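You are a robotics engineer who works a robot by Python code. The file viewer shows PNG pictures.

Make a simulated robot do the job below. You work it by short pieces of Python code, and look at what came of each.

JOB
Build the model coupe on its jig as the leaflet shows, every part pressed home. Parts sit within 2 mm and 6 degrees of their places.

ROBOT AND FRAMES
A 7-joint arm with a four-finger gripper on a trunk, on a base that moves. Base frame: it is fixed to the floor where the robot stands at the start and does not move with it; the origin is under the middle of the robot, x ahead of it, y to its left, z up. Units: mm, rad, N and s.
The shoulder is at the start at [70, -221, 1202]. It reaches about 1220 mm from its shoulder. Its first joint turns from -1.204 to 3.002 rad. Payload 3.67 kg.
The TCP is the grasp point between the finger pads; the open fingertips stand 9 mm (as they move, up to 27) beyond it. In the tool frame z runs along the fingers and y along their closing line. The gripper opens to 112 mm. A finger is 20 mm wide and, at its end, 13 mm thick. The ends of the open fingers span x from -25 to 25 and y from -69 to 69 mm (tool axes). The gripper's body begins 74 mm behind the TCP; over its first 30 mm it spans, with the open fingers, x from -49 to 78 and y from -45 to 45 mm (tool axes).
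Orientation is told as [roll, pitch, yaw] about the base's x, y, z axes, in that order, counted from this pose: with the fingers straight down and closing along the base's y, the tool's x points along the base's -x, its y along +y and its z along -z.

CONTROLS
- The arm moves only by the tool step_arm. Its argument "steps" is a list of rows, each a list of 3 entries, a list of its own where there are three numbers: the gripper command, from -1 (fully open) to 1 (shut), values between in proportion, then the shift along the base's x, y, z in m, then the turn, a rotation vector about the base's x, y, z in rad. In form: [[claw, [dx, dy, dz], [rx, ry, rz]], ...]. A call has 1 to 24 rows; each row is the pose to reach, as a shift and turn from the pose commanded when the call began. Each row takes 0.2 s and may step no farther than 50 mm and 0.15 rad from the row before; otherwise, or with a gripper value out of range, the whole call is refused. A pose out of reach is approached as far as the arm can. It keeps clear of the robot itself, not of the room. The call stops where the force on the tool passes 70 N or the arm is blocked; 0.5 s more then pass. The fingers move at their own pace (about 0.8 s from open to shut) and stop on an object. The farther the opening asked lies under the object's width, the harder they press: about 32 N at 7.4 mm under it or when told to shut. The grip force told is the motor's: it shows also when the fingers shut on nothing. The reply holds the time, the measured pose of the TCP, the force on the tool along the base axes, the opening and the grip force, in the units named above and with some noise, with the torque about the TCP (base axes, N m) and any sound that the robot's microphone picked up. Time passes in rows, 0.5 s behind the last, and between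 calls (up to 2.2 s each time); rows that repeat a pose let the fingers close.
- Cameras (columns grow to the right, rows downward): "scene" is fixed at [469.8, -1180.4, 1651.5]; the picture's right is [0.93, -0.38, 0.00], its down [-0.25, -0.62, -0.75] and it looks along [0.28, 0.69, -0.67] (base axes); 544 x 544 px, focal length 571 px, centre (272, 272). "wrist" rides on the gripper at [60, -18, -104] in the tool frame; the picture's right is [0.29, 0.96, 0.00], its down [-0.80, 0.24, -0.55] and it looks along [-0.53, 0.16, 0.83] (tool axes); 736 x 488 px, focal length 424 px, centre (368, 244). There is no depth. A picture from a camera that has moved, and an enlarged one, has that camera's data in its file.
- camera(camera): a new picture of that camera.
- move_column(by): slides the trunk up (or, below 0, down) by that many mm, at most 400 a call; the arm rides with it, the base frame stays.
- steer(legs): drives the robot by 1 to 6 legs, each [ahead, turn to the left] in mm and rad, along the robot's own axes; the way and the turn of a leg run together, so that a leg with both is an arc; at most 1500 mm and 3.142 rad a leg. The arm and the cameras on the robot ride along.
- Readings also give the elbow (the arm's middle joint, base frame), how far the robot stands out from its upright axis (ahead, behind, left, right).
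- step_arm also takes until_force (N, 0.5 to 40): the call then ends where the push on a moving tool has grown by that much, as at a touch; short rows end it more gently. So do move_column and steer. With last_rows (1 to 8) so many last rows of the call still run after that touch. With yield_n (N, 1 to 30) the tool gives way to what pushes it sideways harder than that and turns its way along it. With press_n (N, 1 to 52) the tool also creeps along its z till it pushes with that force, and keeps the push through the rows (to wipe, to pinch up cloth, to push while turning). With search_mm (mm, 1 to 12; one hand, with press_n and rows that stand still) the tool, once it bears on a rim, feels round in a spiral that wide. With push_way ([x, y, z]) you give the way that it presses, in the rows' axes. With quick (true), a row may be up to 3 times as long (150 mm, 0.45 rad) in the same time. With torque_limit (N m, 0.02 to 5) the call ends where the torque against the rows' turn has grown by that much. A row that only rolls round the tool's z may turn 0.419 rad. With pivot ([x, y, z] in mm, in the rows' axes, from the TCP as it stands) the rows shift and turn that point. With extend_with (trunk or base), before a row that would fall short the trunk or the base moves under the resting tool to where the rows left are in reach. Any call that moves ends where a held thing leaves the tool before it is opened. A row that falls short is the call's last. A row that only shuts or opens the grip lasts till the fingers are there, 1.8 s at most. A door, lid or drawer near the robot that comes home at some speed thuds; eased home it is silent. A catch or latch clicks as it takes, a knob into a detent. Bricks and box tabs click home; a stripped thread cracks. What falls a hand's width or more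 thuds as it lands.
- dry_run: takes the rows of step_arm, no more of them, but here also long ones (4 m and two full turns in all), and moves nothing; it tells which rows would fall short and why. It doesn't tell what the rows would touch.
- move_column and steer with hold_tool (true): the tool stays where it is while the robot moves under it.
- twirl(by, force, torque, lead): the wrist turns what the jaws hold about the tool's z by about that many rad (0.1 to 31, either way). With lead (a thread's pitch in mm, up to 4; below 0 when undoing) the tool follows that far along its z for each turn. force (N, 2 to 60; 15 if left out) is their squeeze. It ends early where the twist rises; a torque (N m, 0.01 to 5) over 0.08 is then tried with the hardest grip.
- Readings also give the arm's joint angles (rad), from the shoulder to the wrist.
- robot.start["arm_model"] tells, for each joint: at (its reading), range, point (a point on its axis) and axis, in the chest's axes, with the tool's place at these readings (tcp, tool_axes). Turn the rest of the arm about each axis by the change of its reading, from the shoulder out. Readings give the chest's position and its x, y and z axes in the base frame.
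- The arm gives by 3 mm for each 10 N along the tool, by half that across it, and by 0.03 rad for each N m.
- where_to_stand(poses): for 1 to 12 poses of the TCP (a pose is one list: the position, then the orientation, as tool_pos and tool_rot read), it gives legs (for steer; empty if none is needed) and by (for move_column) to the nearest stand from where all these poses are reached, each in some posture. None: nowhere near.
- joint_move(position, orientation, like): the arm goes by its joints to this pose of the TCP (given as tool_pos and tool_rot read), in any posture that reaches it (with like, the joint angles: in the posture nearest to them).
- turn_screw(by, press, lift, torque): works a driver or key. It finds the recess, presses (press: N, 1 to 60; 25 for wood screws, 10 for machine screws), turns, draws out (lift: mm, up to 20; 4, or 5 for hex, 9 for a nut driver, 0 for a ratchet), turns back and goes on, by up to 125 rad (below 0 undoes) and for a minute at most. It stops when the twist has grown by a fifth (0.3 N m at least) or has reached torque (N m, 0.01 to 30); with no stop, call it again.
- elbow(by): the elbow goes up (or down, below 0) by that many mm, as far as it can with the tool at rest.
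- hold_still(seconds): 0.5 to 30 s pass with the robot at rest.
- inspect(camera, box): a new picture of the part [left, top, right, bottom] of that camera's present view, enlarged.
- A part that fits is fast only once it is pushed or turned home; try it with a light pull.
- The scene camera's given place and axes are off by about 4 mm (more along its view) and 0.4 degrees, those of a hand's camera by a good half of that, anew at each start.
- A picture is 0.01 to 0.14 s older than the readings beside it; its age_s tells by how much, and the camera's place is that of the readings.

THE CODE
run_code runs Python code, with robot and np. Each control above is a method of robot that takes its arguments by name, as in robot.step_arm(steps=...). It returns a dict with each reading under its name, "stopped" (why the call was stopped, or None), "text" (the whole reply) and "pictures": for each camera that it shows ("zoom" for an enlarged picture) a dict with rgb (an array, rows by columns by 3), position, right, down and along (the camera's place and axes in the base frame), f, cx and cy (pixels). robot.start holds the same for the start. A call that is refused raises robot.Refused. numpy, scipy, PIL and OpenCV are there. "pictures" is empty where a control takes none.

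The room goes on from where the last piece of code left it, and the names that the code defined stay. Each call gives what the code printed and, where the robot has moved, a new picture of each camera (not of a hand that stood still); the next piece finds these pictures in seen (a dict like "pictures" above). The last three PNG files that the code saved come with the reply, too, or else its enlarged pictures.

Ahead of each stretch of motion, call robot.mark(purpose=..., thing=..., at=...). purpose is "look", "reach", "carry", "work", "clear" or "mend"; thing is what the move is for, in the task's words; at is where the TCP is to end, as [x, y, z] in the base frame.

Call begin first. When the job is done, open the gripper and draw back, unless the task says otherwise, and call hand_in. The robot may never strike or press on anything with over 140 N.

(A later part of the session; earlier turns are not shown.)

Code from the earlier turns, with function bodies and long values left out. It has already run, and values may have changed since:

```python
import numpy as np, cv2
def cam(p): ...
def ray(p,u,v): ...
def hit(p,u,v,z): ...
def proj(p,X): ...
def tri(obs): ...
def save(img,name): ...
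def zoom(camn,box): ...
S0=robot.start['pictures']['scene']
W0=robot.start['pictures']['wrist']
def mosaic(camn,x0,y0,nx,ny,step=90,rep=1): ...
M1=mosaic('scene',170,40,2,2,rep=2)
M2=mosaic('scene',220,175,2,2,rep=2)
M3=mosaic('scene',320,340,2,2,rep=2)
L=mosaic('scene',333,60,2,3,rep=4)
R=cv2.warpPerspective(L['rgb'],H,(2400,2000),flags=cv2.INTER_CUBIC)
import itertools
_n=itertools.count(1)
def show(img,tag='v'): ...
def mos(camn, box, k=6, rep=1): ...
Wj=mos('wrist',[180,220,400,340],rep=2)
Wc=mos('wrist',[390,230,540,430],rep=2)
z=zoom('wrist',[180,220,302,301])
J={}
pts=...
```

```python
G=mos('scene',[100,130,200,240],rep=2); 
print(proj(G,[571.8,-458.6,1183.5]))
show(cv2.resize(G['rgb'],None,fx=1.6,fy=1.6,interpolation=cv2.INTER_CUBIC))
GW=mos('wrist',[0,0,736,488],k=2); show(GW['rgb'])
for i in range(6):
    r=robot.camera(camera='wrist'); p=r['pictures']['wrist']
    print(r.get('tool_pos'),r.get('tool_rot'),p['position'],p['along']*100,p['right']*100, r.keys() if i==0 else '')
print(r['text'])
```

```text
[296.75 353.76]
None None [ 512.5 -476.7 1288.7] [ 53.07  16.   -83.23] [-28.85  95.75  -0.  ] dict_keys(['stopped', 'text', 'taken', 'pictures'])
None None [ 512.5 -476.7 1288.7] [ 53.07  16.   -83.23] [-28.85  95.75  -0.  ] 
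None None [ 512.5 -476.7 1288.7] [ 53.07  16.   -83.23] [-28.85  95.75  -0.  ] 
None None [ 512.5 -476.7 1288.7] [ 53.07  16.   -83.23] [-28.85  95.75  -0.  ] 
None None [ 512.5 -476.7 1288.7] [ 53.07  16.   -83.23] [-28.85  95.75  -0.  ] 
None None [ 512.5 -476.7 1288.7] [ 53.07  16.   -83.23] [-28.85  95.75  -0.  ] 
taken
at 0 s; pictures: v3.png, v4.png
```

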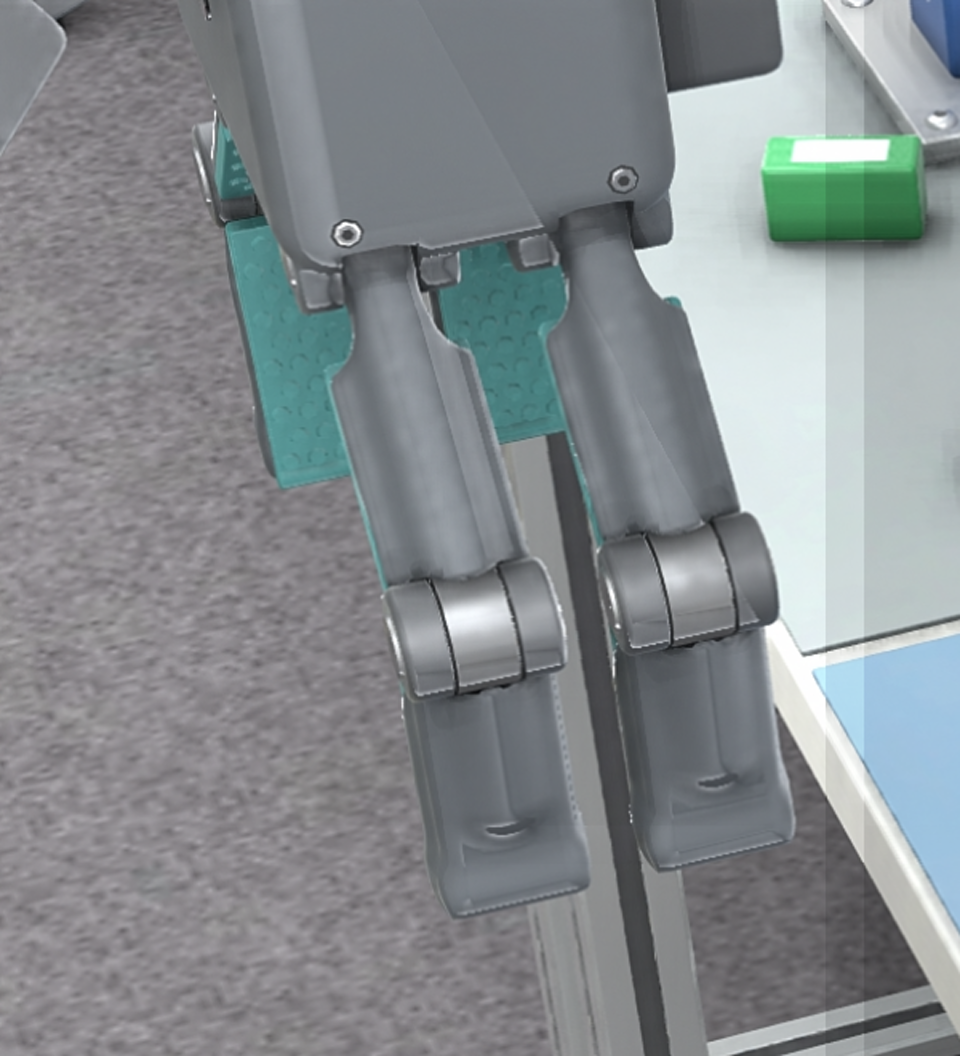

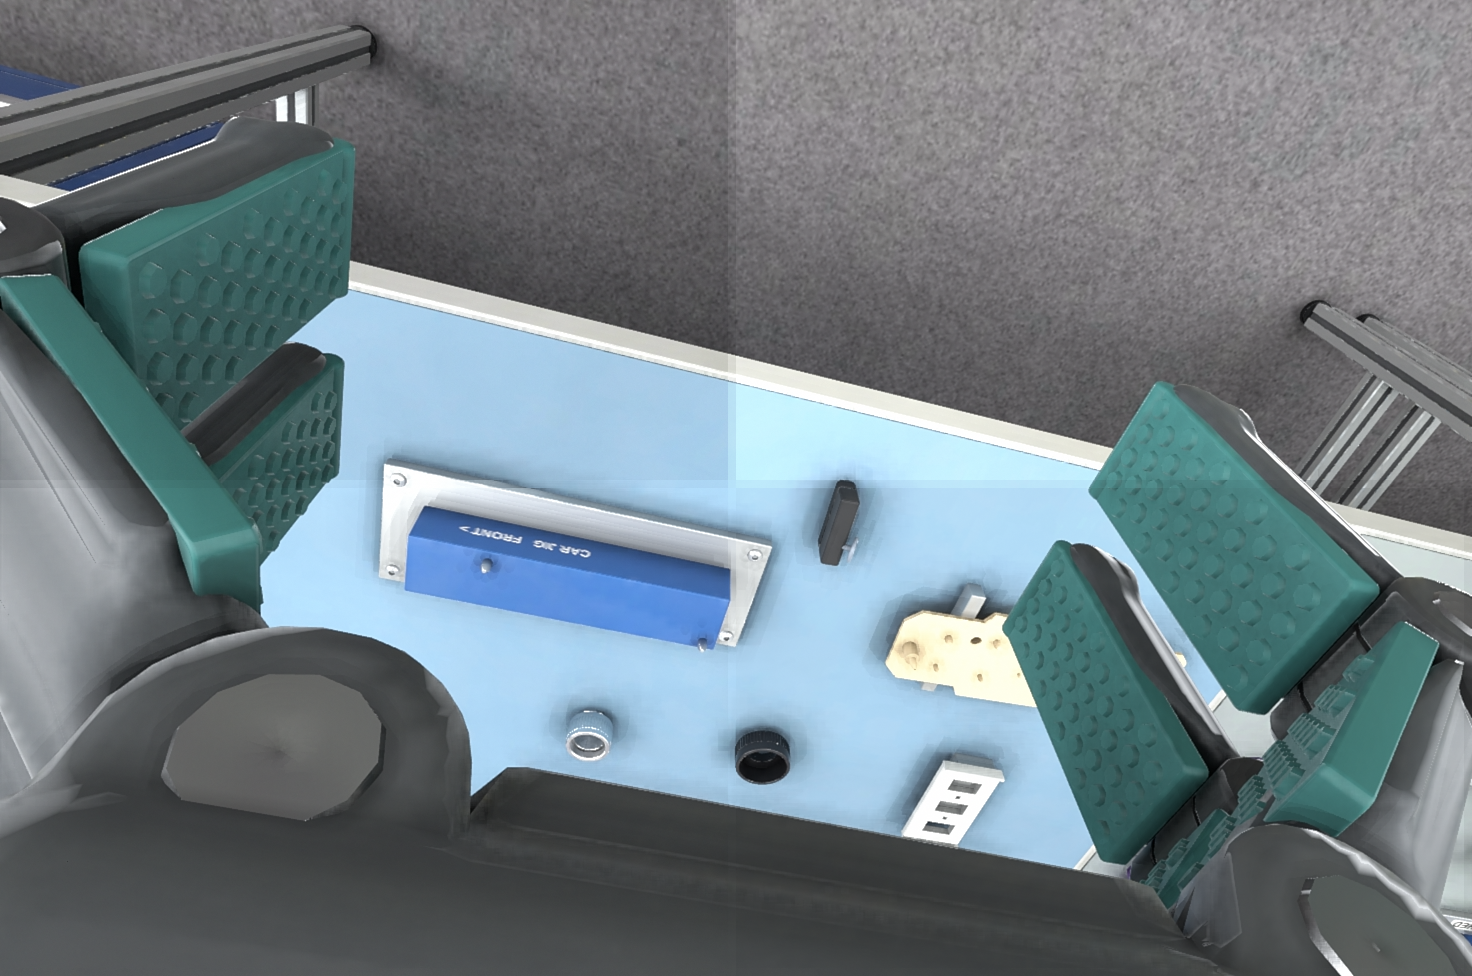

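```python
zt=836
for k,p,u,v,dz in [('faxle',M1,272,820,10),('faxleA',M1,193,826,6),('faxleB',M1,353,815,6),('batt',M1,107,636,28),('bodyrear',M1,470,720,0),('bodyfront',M1,955,670,0),('seat',M1,1050,620,12),('raxle',M1,735,255,6),('raxleA',M1,686,261,6),('raxleB',M1,788,233,6),
  ('w1',M3,261,374,30),('w2',M3,360,521,30),('w3',M3,466,680,30),('w4',M3,580,852,30),('dash',M2,250,530,28),('leafL',L,35-18,702,0),('leafR',L,587-18,1318,0),('leafback',L,1040-18,1185,0),('cap',M2,783,385,0),('ring',M2,992,590,0),('cam1',M1,200,580,0),('fin',M1,575,385,0),('lens',M1,375,480,0),('hood',M1,420,335,0),('yring',M1,884,345,0),
  ('edge1',S0,184,197,0),('edge2',S0,373,540,0),('wall1',M1,790,182,0),('wall2',S0,540,275,0)]:
    print(k,hit(p,u,v,zt+dz))
# leaflet top corners
from scipy.spatial.transform import Rotation as Rot
```

```text
faxle [817.23  53.31 846.  ]
faxleA [785.69  67.91 842.  ]
faxleB [852.93  49.84 842.  ]
batt [788.02 202.56 864.  ]
bodyrear [931.61 114.64 836.  ]
bodyfront [1156.98   70.6   836.  ]
seat [1208.93   76.6   848.  ]
raxle [1243.42  520.22  842.  ]
raxleA [1214.69  523.33  842.  ]
raxleB [1283.48  536.12  842.  ]
w1 [ 820.65 -722.2   866.  ]
w2 [ 822.08 -772.92  866.  ]
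w3 [ 823.25 -823.63  866.  ]
w4 [ 824.27 -874.22  866.  ]
dash [ 794.82 -332.03  864.  ]
leafL [1114.43  -53.44  836.  ]
leafR [1111.46 -484.09  836.  ]
leafback [1306.51 -486.1   836.  ]
cap [1025.56 -300.6   836.  ]
ring [1038.82 -432.62  836.  ]
cam1 [856.22 286.95 836.  ]
fin [1103.64  414.24  836.  ]
lens [969.36 352.69 836.  ]
hood [1048.18  502.89  836.  ]
yring [1276.77  395.55  836.  ]
edge1 [719.4    8.74 836.  ]
edge2 [ 733.   -913.13  836.  ]
wall1 [1320.78  614.53  836.  ]
wall2 [1340.8  -562.42  836.  ]
at 0 s; pictures: none, as the robot has not moved
```

```python
from scipy.optimize import least_squares
AM=robot.start['arm_model']
q0=np.array(AM['at']); qr=np.array(AM['range']); AP=np.array(AM['point']); AX=np.array(AM['axis']); AX/=np.linalg.norm(AX,axis=1)[:,None]
R0=np.diag([-1.,1,-1])
def Rv(v): return Rot.from_rotvec(v).as_matrix()
def Rrpy(r,p,y): return Rot.from_euler('xyz',[r,p,y]).as_matrix()@R0
def rpy(Rm): return Rot.from_matrix(Rm@R0.T).as_euler('xyz')
def Rz(a): return Rv([0,0,a])
def Ry(a): return Rv([0,a,0])
def Rx(a): return Rv([a,0,0])
def fk(q):
    Rm=np.eye(3);t=np.zeros(3);P=[]
    for i in range(7):
        P.append(Rm@AP[i]+t)
        Ri=Rv(AX[i]*(q[i]-q0[i])); ti=AP[i]-Ri@AP[i]
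        t=Rm@ti+t; Rm=Rm@Ri
    return Rm@np.array(AM['tcp'])+t, Rm@np.array(AM['tool_axes']).T, np.array(P)
def ik(pos,Rm,base,qi,zc=1202,w=0.02):
    Rb=Rz(base[2]); pl=Rb.T@(np.array(pos)-[base[0],base[1],zc]); Rl=Rb.T@Rm
    def f(q):
        p,Rr,_=fk(q); return np.r_[(p-pl)/100,Rot.from_matrix(Rr@Rl.T).as_rotvec()*3,w*(q-qi)]
    s=least_squares(f,np.clip(qi,qr[:,0]+.02,qr[:,1]-.02),bounds=(qr[:,0]+.01,qr[:,1]-.01))
    return s.x,np.linalg.norm(s.fun[:3])*100,np.linalg.norm(s.fun[3:6])/3
print(hit(S0,175,297,20),hit(W0,186,22,20),hit(W0,655,157,20))
pi=np.pi
P={'chassis':([880,-135,865],Rrpy(0,0,pi/2)),'jig':([880,-470,895],Rrpy(0,0,pi/2)),'raxle':([1249,530,875],Rrpy(0,0,0)),'seat':([1209,77,875],Rrpy(0,0,pi/2)),
'w4':([824,-874,875],Rrpy(0,0,pi/2)),'farF':([935,-550,905],Rrpy(0,pi/4,0)),'farR':([935,-410,905],Rrpy(0,pi/4,0)),'nearF':([825,-550,905],Ry(-pi/4)@Rrpy(0,0,pi))}
for keys in (list(P),[k for k in P if k!='raxle'],['chassis','jig','raxle','seat']):
    r=robot.where_to_stand(poses=[[*map(float,P[k][0]),*map(float,rpy(P[k][1]))] for k in keys]); print(keys,r['text'])
# leaflet top
print(tri([(L,427-18,52),(dict(L),427-18,52+1e-3)])[0] if 0 else '')
for zz in (1050,1100,1150): print(hit(L,427-18,52,zz),hit(L,1104-18,520,zz))
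```

```text
[738.4  516.49  20.  ] [ 781.07 -902.06   20.  ] [743.51 540.31  20.  ]
['chassis', 'jig', 'raxle', 'seat', 'w4', 'farF', 'farR', 'nearF'] legs: [[0.0, 0.321], [474.3, 0.0], [0.0, -0.321]]
by: 0.0
['chassis', 'jig', 'seat', 'w4', 'farF', 'farR', 'nearF'] legs: [[375.0, 0.0]]
by: 0.0
['chassis', 'jig', 'raxle', 'seat'] legs: [[0.0, 0.588], [540.8, 0.0], [0.0, -0.326]]
by: 0.0

[1343.68   54.1  1050.  ] [1343.96 -386.35 1050.  ]
[1271.04  -48.52 1100.  ] [1271.29 -452.36 1100.  ]
[1198.4  -151.14 1150.  ] [1198.63 -518.36 1150.  ]
at 0 s; pictures: scene, wrist
```

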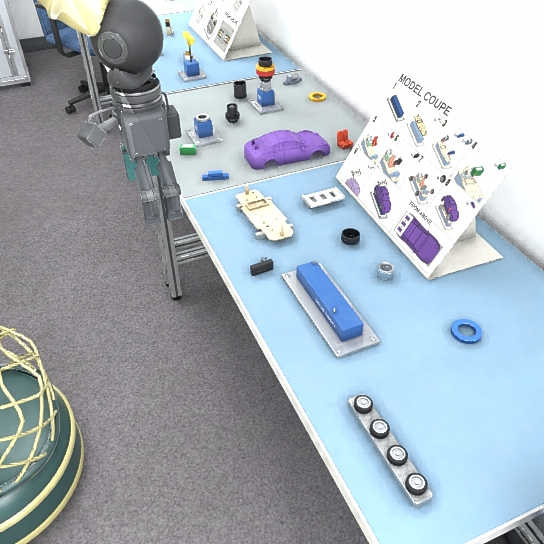

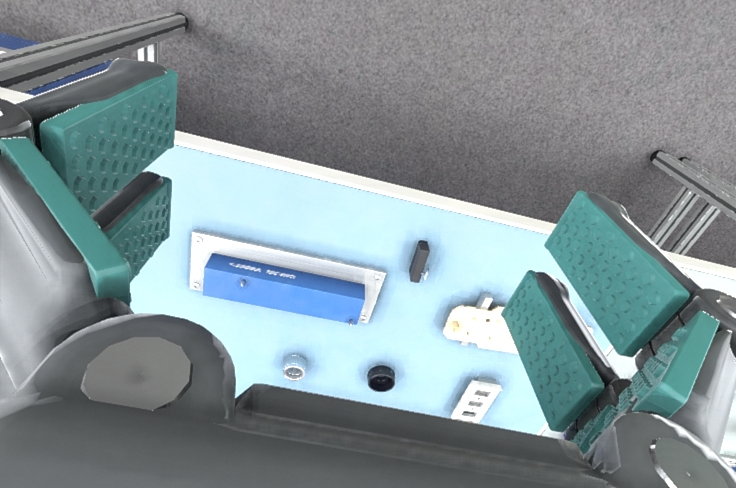

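```python
al=np.radians(40); be=pi/2-al
def seq():
    return [('start',[900,-200,1000],Rrpy(0,0,-pi/4)),('chassis',[880,-135,865],Rrpy(0,0,-pi/2)),('jig',[880,-470,895],Rrpy(0,0,-pi/2)),
 ('mid',[850,-200,1000],Rrpy(0,0,-pi/4)),('faxle',[819,59,875],Rrpy(0,0,-0.26)),('mid',[850,-200,1000],Rrpy(0,0,0)),('fplace',[880,-550,915],Rrpy(0,0,0)),
 ('mid',[950,0,1050],Rrpy(0,0,0)),('raxle',[1249,530,875],Rrpy(0,0,0.18)),('mid',[950,0,1050],Rrpy(0,0,-1.5)),('rplace',[880,-410,915],Rrpy(0,0,-pi)),
 ('mid',[850,-100,1000],Rrpy(0,0,-2.4)),('batt',[788,203,875],Rrpy(0,0,-2.0)),('mid',[850,-100,1000],Rrpy(0,0,-1.7)),('bplace',[880,-440,915],Rrpy(0,0,-pi/2)),
 ('seat',[1209,77,885],Rrpy(0,0,-1.2)),('dash',[795,-332,875],Rrpy(0,0,-pi/2)),
 ('w1',[821,-700,875],Rx(-al)@Rrpy(0,0,-pi/2)),('mid',[900,-600,980],Rrpy(0,0,-0.7)),('farF',[940,-550,905],Ry(be)@Rrpy(0,0,0)),('farR',[940,-410,905],Ry(be)@Rrpy(0,0,0)),
 ('mid',[900,-600,980],Rrpy(0,0,-0.7)),('w4',[824,-855,875],Rx(-al)@Rrpy(0,0,-pi/2)),('mid',[820,-650,980],Rrpy(0,0,-2.4)),('nearF',[820,-550,905],Ry(-be)@Rrpy(0,0,-pi)),('nearR',[820,-410,905],Ry(-be)@Rrpy(0,0,-pi)),
 ('mid',[900,-200,1000],Rrpy(0,0,-1.5)),('body',[1045,110,890],Rrpy(0,0,-0.2))]
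for base,zc in (((420,200,0),1230),((400,200,0.25),1230),((330,0,0),1230)):
    print(base,zc); q=q0.copy()
    for n,p,Rm in seq():
        for it in range(3): q,e,er=ik(p,Rm,base,q,zc)
        if n!='mid': print(f'{n:8s}',q,round(e,1),round(er,3),'elbow',(Rz(base[2])@fk(q)[2][3]+[base[0],base[1],zc]).round())
```

```text
(420, 200, 0) 1230
start    [ 2.62  0.03 -0.45  2.37  0.62 -0.35 -0.22] 0.0 0.0 elbow [ 779.  -51. 1663.]
chassis  [ 2.38  0.28 -0.16  2.4   0.99  0.11  0.27] 0.0 0.0 elbow [ 859. -173. 1566.]
jig      [ 2.96  1.   -0.6   1.99  1.95  0.68 -1.46] 0.0 0.0 elbow [ 568. -470. 1483.]
faxle    [ 2.16  0.44  0.49  2.5   1.31  0.68 -1.01] 14.1 0.033 elbow [ 905. -226. 1470.]
fplace   [ 0.94  1.81  1.88  1.88  1.57  1.24 -2.99] 9.7 0.063 elbow [ 425. -535. 1290.]
raxle    [ 1.37 -0.23  1.63  0.81  1.36  1.51 -2.28] 0.0 0.0 elbow [ 978.  134. 1133.]
rplace   [1.37 1.76 1.54 2.11 1.49 1.36 0.35] 0.0 0.0 elbow [ 428. -539. 1241.]
batt     [1.13 0.54 1.59 2.48 1.17 1.73 0.76] 0.0 0.0 elbow [ 910. -258. 1033.]
bplace   [ 1.    1.79  1.85  2.06  1.54  1.27 -1.28] 0.0 0.0 elbow [ 431. -537. 1280.]
seat     [ 1.3   0.64  1.72  1.64  1.35  1.57 -0.96] 0.0 0.0 elbow [ 913. -303. 1116.]
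dash     [ 1.21  1.84  1.53  2.35  1.36  1.23 -1.03] 0.0 0.0 elbow [ 391. -532. 1265.]
w1       [ 1.11  1.84  1.53  1.86  0.79  1.21 -1.22] 0.0 0.0 elbow [ 398. -532. 1273.]
farF     [ 1.77  1.3   0.94  1.4   1.74  2.   -2.99] 22.0 0.104 elbow [ 657. -515. 1242.]
farR     [ 1.76  1.25  0.97  1.59  1.88  1.98 -2.84] 0.0 0.0 elbow [ 681. -506. 1245.]
w4       [ 1.93  1.84  0.96  1.47  0.78  1.16 -1.64] 0.0 0.0 elbow [ 397. -531. 1173.]
nearF    [ 2.48  2.55  1.05  2.05  1.29  1.14 -0.44] 0.0 0.0 elbow [ 249. -335.  891.]
nearR    [ 2.28  2.56  0.93  2.34  1.11  0.96 -0.12] 0.0 0.0 elbow [ 187. -333.  943.]
body     [ 1.78  0.66  1.07  2.05  1.55  1.17 -1.58] 0.0 0.0 elbow [ 916. -313. 1301.]
(400, 200, 0.25) 1230
start    [ 2.68  0.2  -0.73  2.41  0.58 -0.31 -0.26] 0.0 0.0 elbow [ 795.  -59. 1670.]
chassis  [ 2.51  0.55 -0.43  2.45  0.92  0.18  0.24] 0.0 0.0 elbow [ 867. -203. 1563.]
jig      [ 2.96  0.83 -1.04  2.    2.56  0.38 -1.98] 0.0 0.0 elbow [ 698. -369. 1551.]
faxle    [ 2.32 -0.04 -0.08  2.5   2.37 -0.13 -1.9 ] 37.0 0.087 elbow [ 910.  120. 1558.]
fplace   [ 2.21  0.56 -1.17  1.84  1.08 -0.77 -1.82] 0.0 0.0 elbow [ 934. -208. 1471.]
raxle    [ 1.94 -0.39  0.06  1.03  0.1  -0.89  0.4 ] 0.0 0.0 elbow [ 919.  311. 1370.]
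rplace   [ 2.38  0.44 -1.03  2.12  1.07 -0.51  1.35] 0.0 0.0 elbow [ 903. -159. 1547.]
batt     [ 2.42 -0.39  0.24  2.5   2.31 -0.17  0.37] 17.9 0.042 elbow [ 802.  288. 1566.]
bplace   [ 2.23  0.41 -1.09  2.06  1.21 -0.68 -0.32] 0.0 0.0 elbow [ 945. -134. 1503.]
seat     [ 2.04 -0.39 -0.63  1.74  1.14 -0.82  0.49] 0.0 0.0 elbow [ 914.  288. 1423.]
dash     [ 1.92  0.22 -1.09  2.35  1.72 -0.94 -0.72] 0.0 0.0 elbow [1020.  -18. 1383.]
w1       [ 1.53  0.48 -1.21  1.85  2.23 -0.7  -0.84] 0.0 0.0 elbow [1020. -147. 1198.]
farF     [ 1.33  0.33 -1.42  1.35  0.92 -1.58 -1.41] 0.0 0.0 elbow [1023.  -81. 1109.]
farR     [ 1.36  0.07 -1.42  1.63  0.93 -1.56 -1.41] 0.0 0.0 elbow [1028.   60. 1115.]
w4       [ 1.48  0.74 -1.22  1.45  2.01 -0.66 -0.63] 0.0 0.0 elbow [ 962. -273. 1185.]
nearF    [ 2.08  0.82 -1.25  2.02  1.99 -1.56  0.44] 0.0 0.0 elbow [ 906. -316. 1381.]
nearR    [ 2.1   0.7  -1.15  2.32  2.08 -1.58  0.25] 0.0 0.0 elbow [ 935. -263. 1407.]
body     [ 2.28 -0.39 -0.33  2.14  1.24 -0.53 -0.67] 0.0 0.0 elbow [ 855.  282. 1519.]
(330, 0, 0) 1230
start    [ 2.59 -0.33 -0.15  2.24  0.82 -0.5   0.08] 0.0 0.0 elbow [ 690.  -55. 1630.]
chassis  [ 2.35 -0.39 -0.03  2.23  1.29 -0.3   0.56] 0.0 0.0 elbow [ 769.  -24. 1541.]
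jig      [ 2.3   0.07 -0.52  2.12  1.   -0.4   0.21] 0.0 0.0 elbow [ 808. -274. 1550.]
faxle    [ 2.42 -0.39  0.44  2.2  -0.16 -0.15  1.  ] 0.0 0.0 elbow [ 737.   -8. 1566.]
fplace   [ 2.57  0.62 -0.34  2.03 -0.74 -0.43  0.04] 0.0 0.0 elbow [ 653. -535. 1561.]
raxle    [ 1.4  -0.39  1.57  0.61 -1.73 -1.22  0.83] 113.4 0.261 elbow [ 860.   11. 1150.]
rplace   [ 2.47  0.29 -0.26  2.19 -0.24 -0.23  2.99] 0.0 0.0 elbow [ 737. -380. 1595.]
batt     [ 2.37 -0.39  0.65  2.03 -0.31 -0.31  2.99] 18.7 0.113 elbow [ 751.   -2. 1548.]
bplace   [ 2.53  0.55 -0.18  2.16 -0.96 -0.4   2.  ] 0.0 0.0 elbow [ 680. -499. 1570.]
seat     [ 1.94 -0.1   0.5   1.18 -0.57 -0.88  1.87] 0.0 0.0 elbow [ 892. -151. 1388.]
dash     [ 2.38  0.17 -0.21  2.4  -0.56  0.04  1.86] 0.0 0.0 elbow [ 777. -317. 1577.]
w1       [ 1.93 -0.03 -0.82  2.08 -0.42  0.23  1.74] 0.0 0.0 elbow [ 896. -231. 1390.]
farF     [ 2.08  0.51 -0.05  1.43 -0.49 -1.48 -0.11] 0.0 0.0 elbow [ 812. -478. 1419.]
farR     [ 2.1   0.39  0.04  1.58 -0.4  -1.41  0.04] 0.0 0.0 elbow [ 834. -417. 1442.]
w4       [ 2.06  0.35 -0.78  1.81  0.28  0.13  0.71] 0.0 0.0 elbow [ 835. -426. 1431.]
nearF    [ 2.26  0.43 -0.73  2.36  2.27 -1.2   0.15] 0.0 0.0 elbow [ 776. -458. 1503.]
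nearR    [ 2.24  0.38 -0.47  2.5   2.54 -1.21 -0.04] 18.8 0.026 elbow [ 794. -428. 1502.]
body     [ 2.08 -0.05  0.64  1.64  2.28  0.72 -1.84] 0.0 0.0 elbow [ 867. -176. 1456.]
at 0 s; pictures: none, as the robot has not moved
```

```python
def arcs(legs):
    x=np.zeros(2);h=0
    for a,t in legs:
        d=np.array([a*np.sinc(t/pi),a*(1-np.cos(t))/t if abs(t)>1e-6 else 0]); x=x+Rz(h)[:2,:2]@d; h+=t
    return x,h
s=least_squares(lambda v:arcs([[v[0],v[1]],[v[0],0.22-v[1]]])[0]-[372,187],[200,0.8]); legs=[[float(s.x[0]),float(s.x[1])],[float(s.x[0]),float(0.22-s.x[1])]]
print(legs,arcs(legs))
LOG=[]
def keep(r):
    LOG.append({k:v for k,v in r.items() if k!='pictures'}); return r
keep(robot.start)
robot.mark(purpose='reach',thing='chassis',at=[1030,-135,1184])
r=keep(robot.steer(legs=legs)); print(r['text'])
```

```text
[[213.05475502573552, 0.8208678944214347], [213.05475502573552, -0.6008678944214347]] (array([372., 187.]), 0.21999999999999997)
time: 4.5
tool_pos: [1032.6, -130.8, 1183.5]
tool_rot: [0.003, -0.001, 0.225]
force: [0.1, -0.6, 0.6]
torque: [-0.01, 0.01, -0.02]
width: 111.9
grip_force: 0.0
joint angles: [2.85, 0.014, -0.504, 2.026, 0.169, -0.86, -0.599]
elbow: [669.5, 5.9, 1690.1]
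trunk travel left (down, up): [-650.0, 190.0]
robot x, y, heading: [367.3, 188.8, 0.225]
stands out: [643.0, 280.0, 300.0, 538.0]
chest position: [372.1, 188.8, 1201.6]
chest axes: [[0.9749, 0.2229, -0.0003], [-0.2229, 0.9749, 0.0007], [0.0005, -0.0006, 1.0]]
at 5 s; pictures: scene, wrist
```

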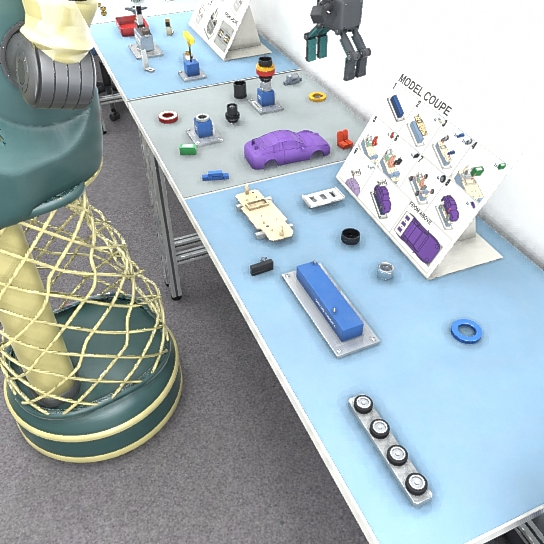

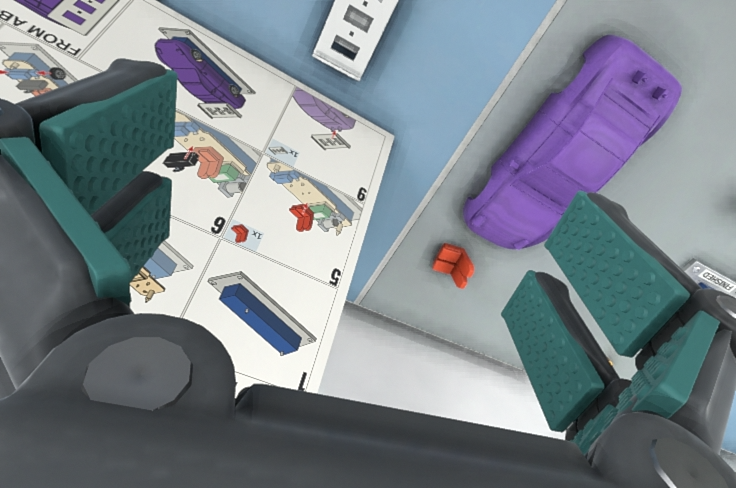

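```python
W1=seen['wrist']
W1b=mos('wrist',[420,20,700,300],k=5,rep=1); show(W1b['rgb'])
W1w=mos('wrist',[270,0,420,180],k=6); show(W1w['rgb'])
W1l=mos('wrist',[0,0,400,400],k=4); show(W1l['rgb'][::-1,::-1])
G1=mos('scene',[295,0,385,90],rep=2)
```

```text
at 5 s; pictures: v5.png, v6.png, v7.png
```

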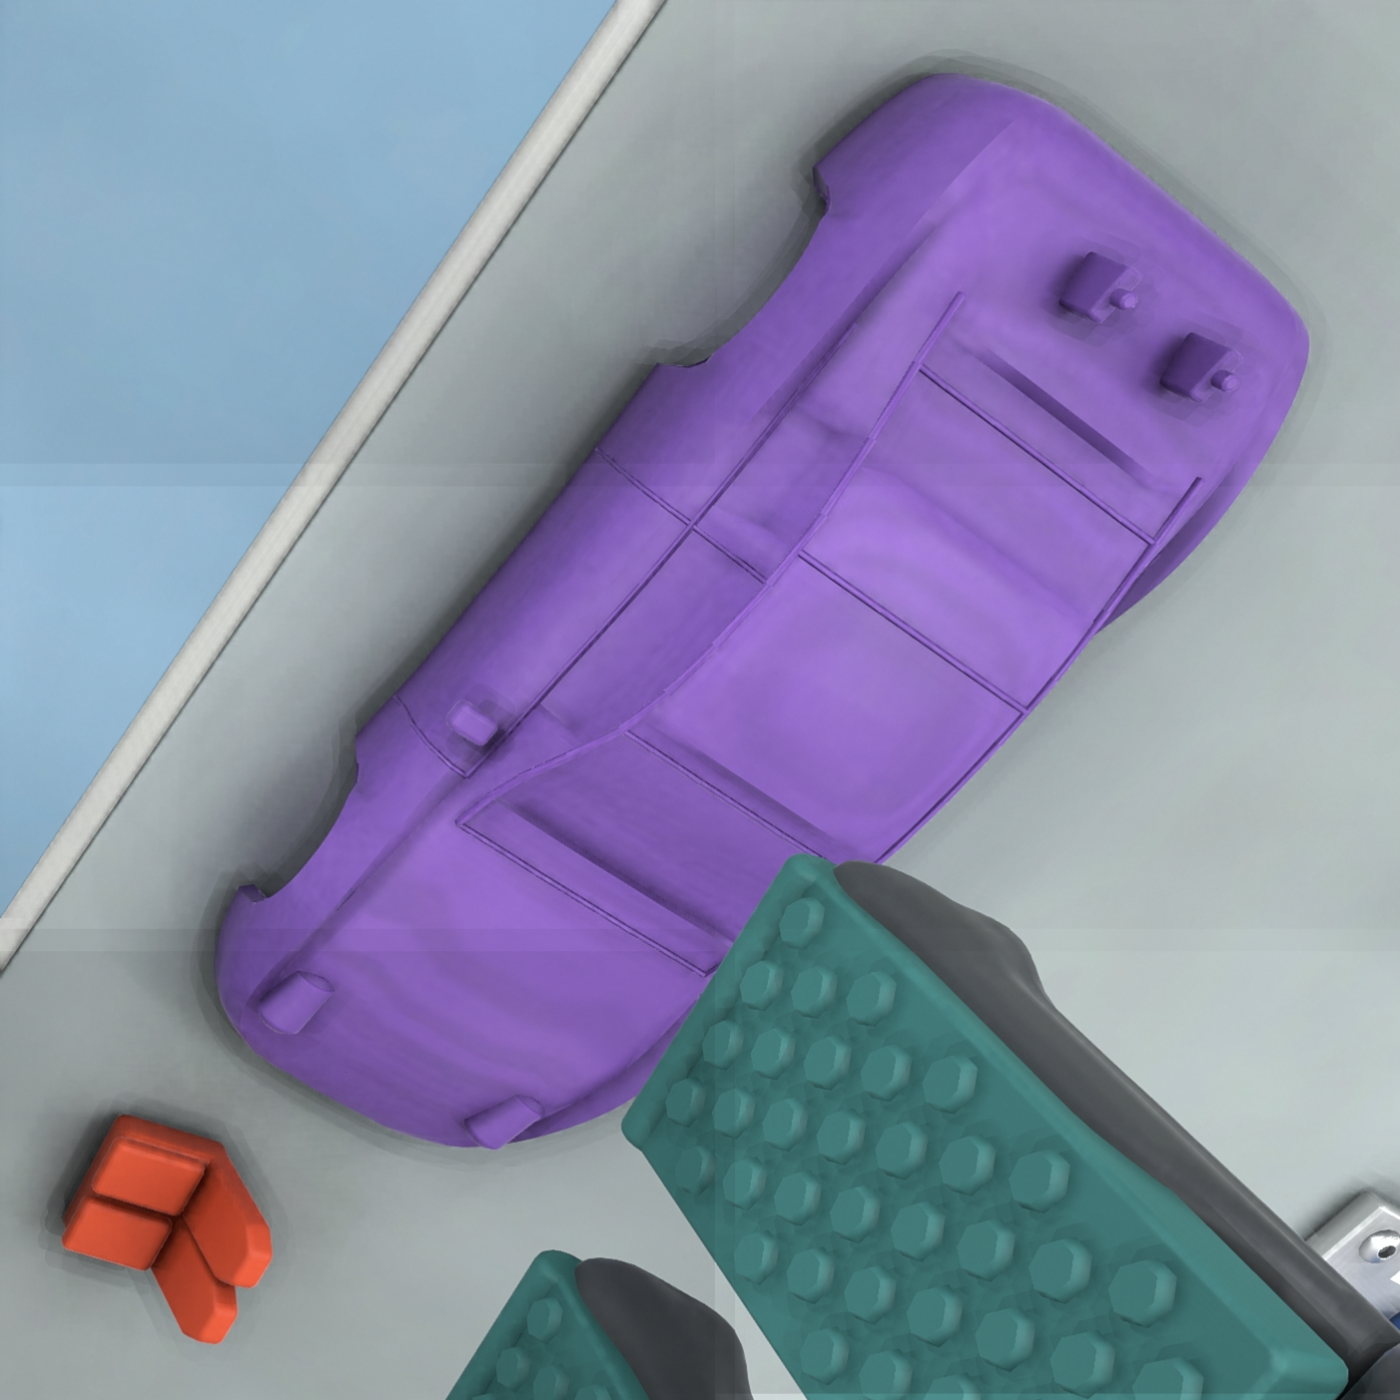

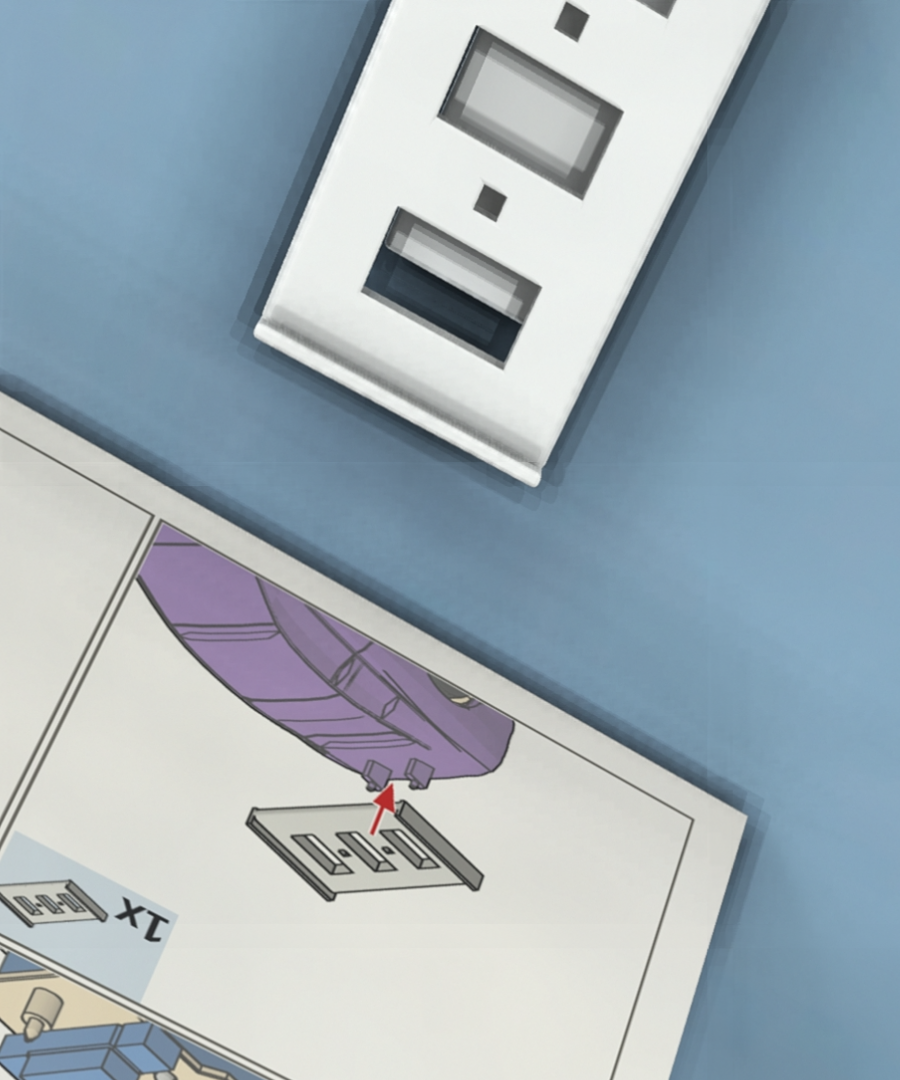

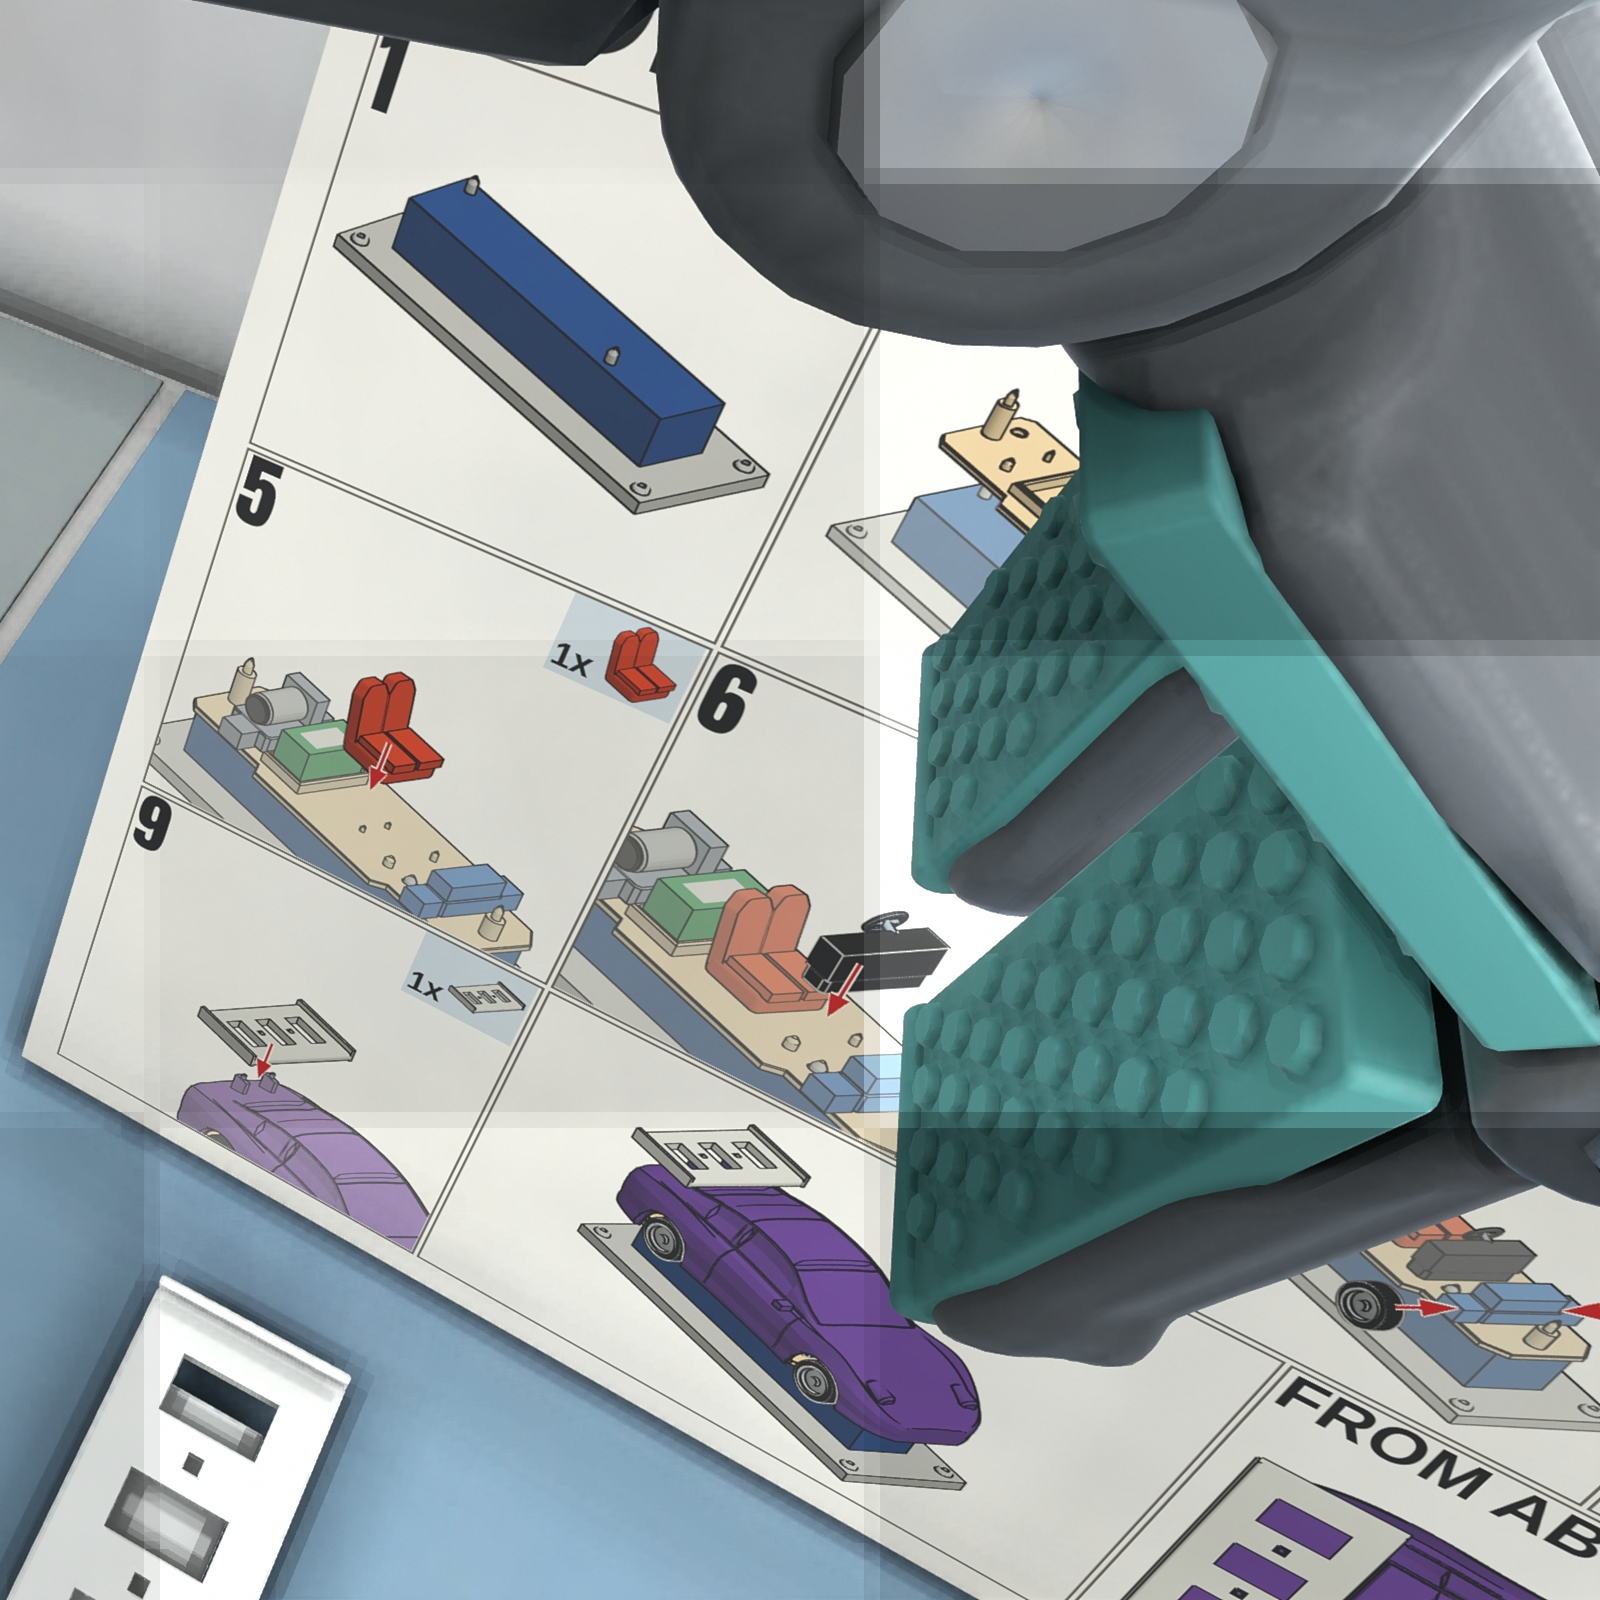

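```python
def camR(p):
    M=np.stack([p['right'],p['down'],p['along']],1); U,_,Vt=np.linalg.svd(M); return U@Vt
Rtc=R0.T@camR(W0); ttc=np.array([60,-18.1,-104.4])
def toolpose(p):
    Rt=camR(p)@Rtc.T; return p['position']-Rt@ttc,Rt
def now():
    return toolpose(robot.camera(camera='wrist')['pictures']['wrist'])
print(toolpose(W0)[0],rpy(toolpose(W0)[1]),toolpose(W1)[0],rpy(toolpose(W1)[1])*1000)
from scipy.interpolate import CubicSpline, PchipInterpolator
def claw(w): return float(np.clip(1-2*w/112,-1,1))
GR=[-1.0]
def plan(wps,grip=None,vmax=45,wmax=0.135,start=None,gspan=(0,1),ease=True,n=None):
    """wps: list of (pos,R). smooth path; returns absolute poses and grips"""
    p0,Rs=start if start is not None else now()
    Ps=[np.array(p0,float)]+[np.array(w[0],float) for w in wps]; Rr=[Rs]+[w[1] for w in wps]
    # cumulative rotation vectors, piecewise
    seg=[max(np.linalg.norm(Ps[i+1]-Ps[i])/vmax,Rot.from_matrix(Rr[i+1]@Rr[i].T).magnitude()/wmax,1e-3) for i in range(len(wps))]
    T=np.r_[0,np.cumsum(seg)]
    fp=PchipInterpolator(T,np.array(Ps)) if len(wps)>1 else (lambda t:Ps[0]+(Ps[1]-Ps[0])*t/T[1])
    def fr(t):
        i=min(np.searchsorted(T,t,side='right')-1,len(wps)-1); u=(t-T[i])/seg[i]
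        return Rv(Rot.from_matrix(Rr[i+1]@Rr[i].T).as_rotvec()*u)@Rr[i]
    N=n or max(1,int(np.ceil(T[-1])))
    while True:
        u=np.arange(1,N+1)/N
        if ease and N>=4:
            w=np.ones(N); w[0]=0.55; w[-1]=0.35; w[-2]=0.75; u=np.cumsum(w)/w.sum()
        out=[(np.array(fp(t*T[-1])),fr(t*T[-1])) for t in u]
        al_=[(Ps[0],Rs)]+out
        if all(np.linalg.norm(al_[i+1][0]-al_[i][0])<=min(49,vmax*1.1) and Rot.from_matrix(al_[i+1][1]@al_[i][1].T).magnitude()<=0.148 for i in range(N)): break
        N+=1
    g0=GR[0]; g1=g0 if grip is None else grip
    gs=[g0+(g1-g0)*float(np.clip((k-gspan[0])/max(gspan[1]-gspan[0],1e-6),0,1)) for k in np.arange(1,N+1)/N]
    return (Ps[0],Rs),out,gs
def rows(st,out,gs):
    return [[float(g),[float(x) for x in (p-st[0])/1000],[float(x) for x in Rot.from_matrix(Rm@st[1].T).as_rotvec()]] for (p,Rm),g in zip(out,gs)]
def brief(r):
    print('  stopped:',r['stopped'],'| t',r['time'],'pos',r['tool_pos'],'rot',r['tool_rot'],'F',r['force'],'T',r['torque'],'w',r['width'],'g',r['grip_force'],'q',r['joint angles'],'elbow',r['elbow'])
    known=('time','tool_pos','tool_rot','force:','torque','width','grip_force','joint angles','elbow','trunk','robot x','stands out','chest')
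    for l in r['text'].split('\n'):
        if not l.startswith(known): print('  >>',l)
PAIR=[]
def step(steps,**kw):
    r=robot.step_arm(steps=steps,**kw); keep(r); GR[0]=steps[-1][0]; brief(r); return r
def go(wps,grip=None,dry=False,kw={},**k):
    st,out,gs=plan(wps,grip,**k)
    if dry:
        idx=np.unique(np.linspace(0,len(out)-1,min(24,len(out))).round().astype(int))
        r=robot.dry_run(steps=rows(st,[out[i] for i in idx],[gs[i] for i in idx])); print(len(out),'rows:',r['text']); return r
    while out:
        m=len(out) if len(out)<=24 else int(np.ceil(len(out)/np.ceil(len(out)/24)))
        r=step(rows(st,out[:m],gs[:m]),**kw); st=out[m-1]; out=out[m:]; gs=gs[m:]
        if r['stopped']: break
    p,Rm=now(); PAIR.append((p,Rm,np.array(r['tool_pos']),np.array(r['tool_rot']),r['stopped']))
    print('  true',p,rpy(Rm).round(4)*1000,'mrad; err',p-np.array(wps[-1][0]),Rot.from_matrix(Rm@wps[-1][1].T).as_rotvec()*1000)
    return r
Ry_=lambda y:Rrpy(0,0,y)
go([([900,-135,1060],Ry_(-1.1)),([876,-135,900],Ry_(-1.5)),([876,-135,865],Ry_(-1.5))],dry=True)
```

```text
[ 572.5 -458.6 1184.3] [0. 0. 0.] [1031.64 -131.79 1183.54] [  0.86  -0.39 222.84]
17 rows: every row is in reach
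at 5 s; pictures: scene, wrist
```

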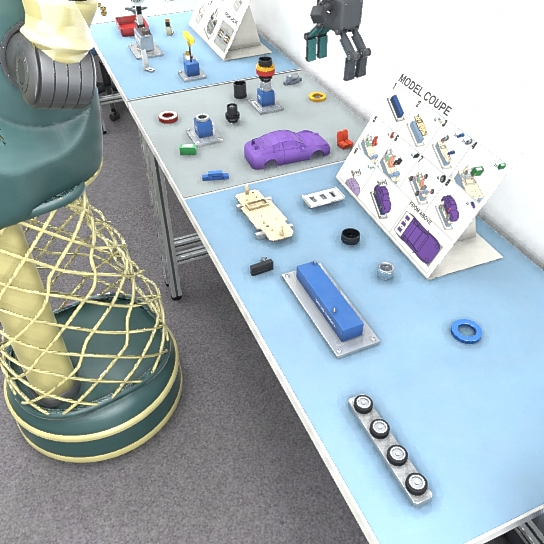

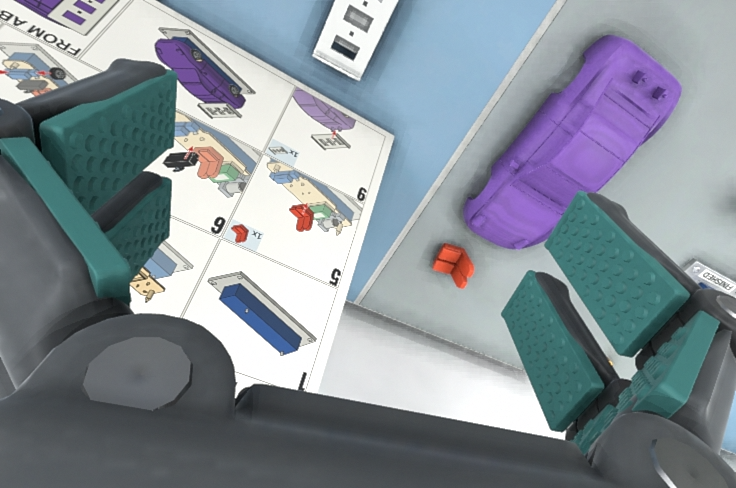

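```python
robot.mark(purpose='reach',thing='chassis',at=[876,-135,865])
r=go([([890,-130,1040],Ry_(-1.35))])
W2=mos('wrist',[150,0,580,420],k=4); show(W2['rgb'])
```

```text
stopped: None | t 7.3 pos [890.2, -129.1, 1039.9] rot [0.004, 0.002, -1.347] F [-0.6, 0.6, 0.4] T [-0.03, 0.01, 0.01] w 111.9 g 0.0 q [2.663, -0.168, -0.679, 2.424, 0.829, -0.585, 0.26] elbow [730.7, 106.8, 1649.8]
  >> joints allow a turn about the tool's z of: [0.349, -4.538]
  true [ 889.53 -127.56 1039.36] [    3.4     1.7 -1347.8] mrad; err [-0.47  2.44 -0.64] [ 2.41 -2.96  2.22]
at 7 s; pictures: scene, wrist, v8.png
```

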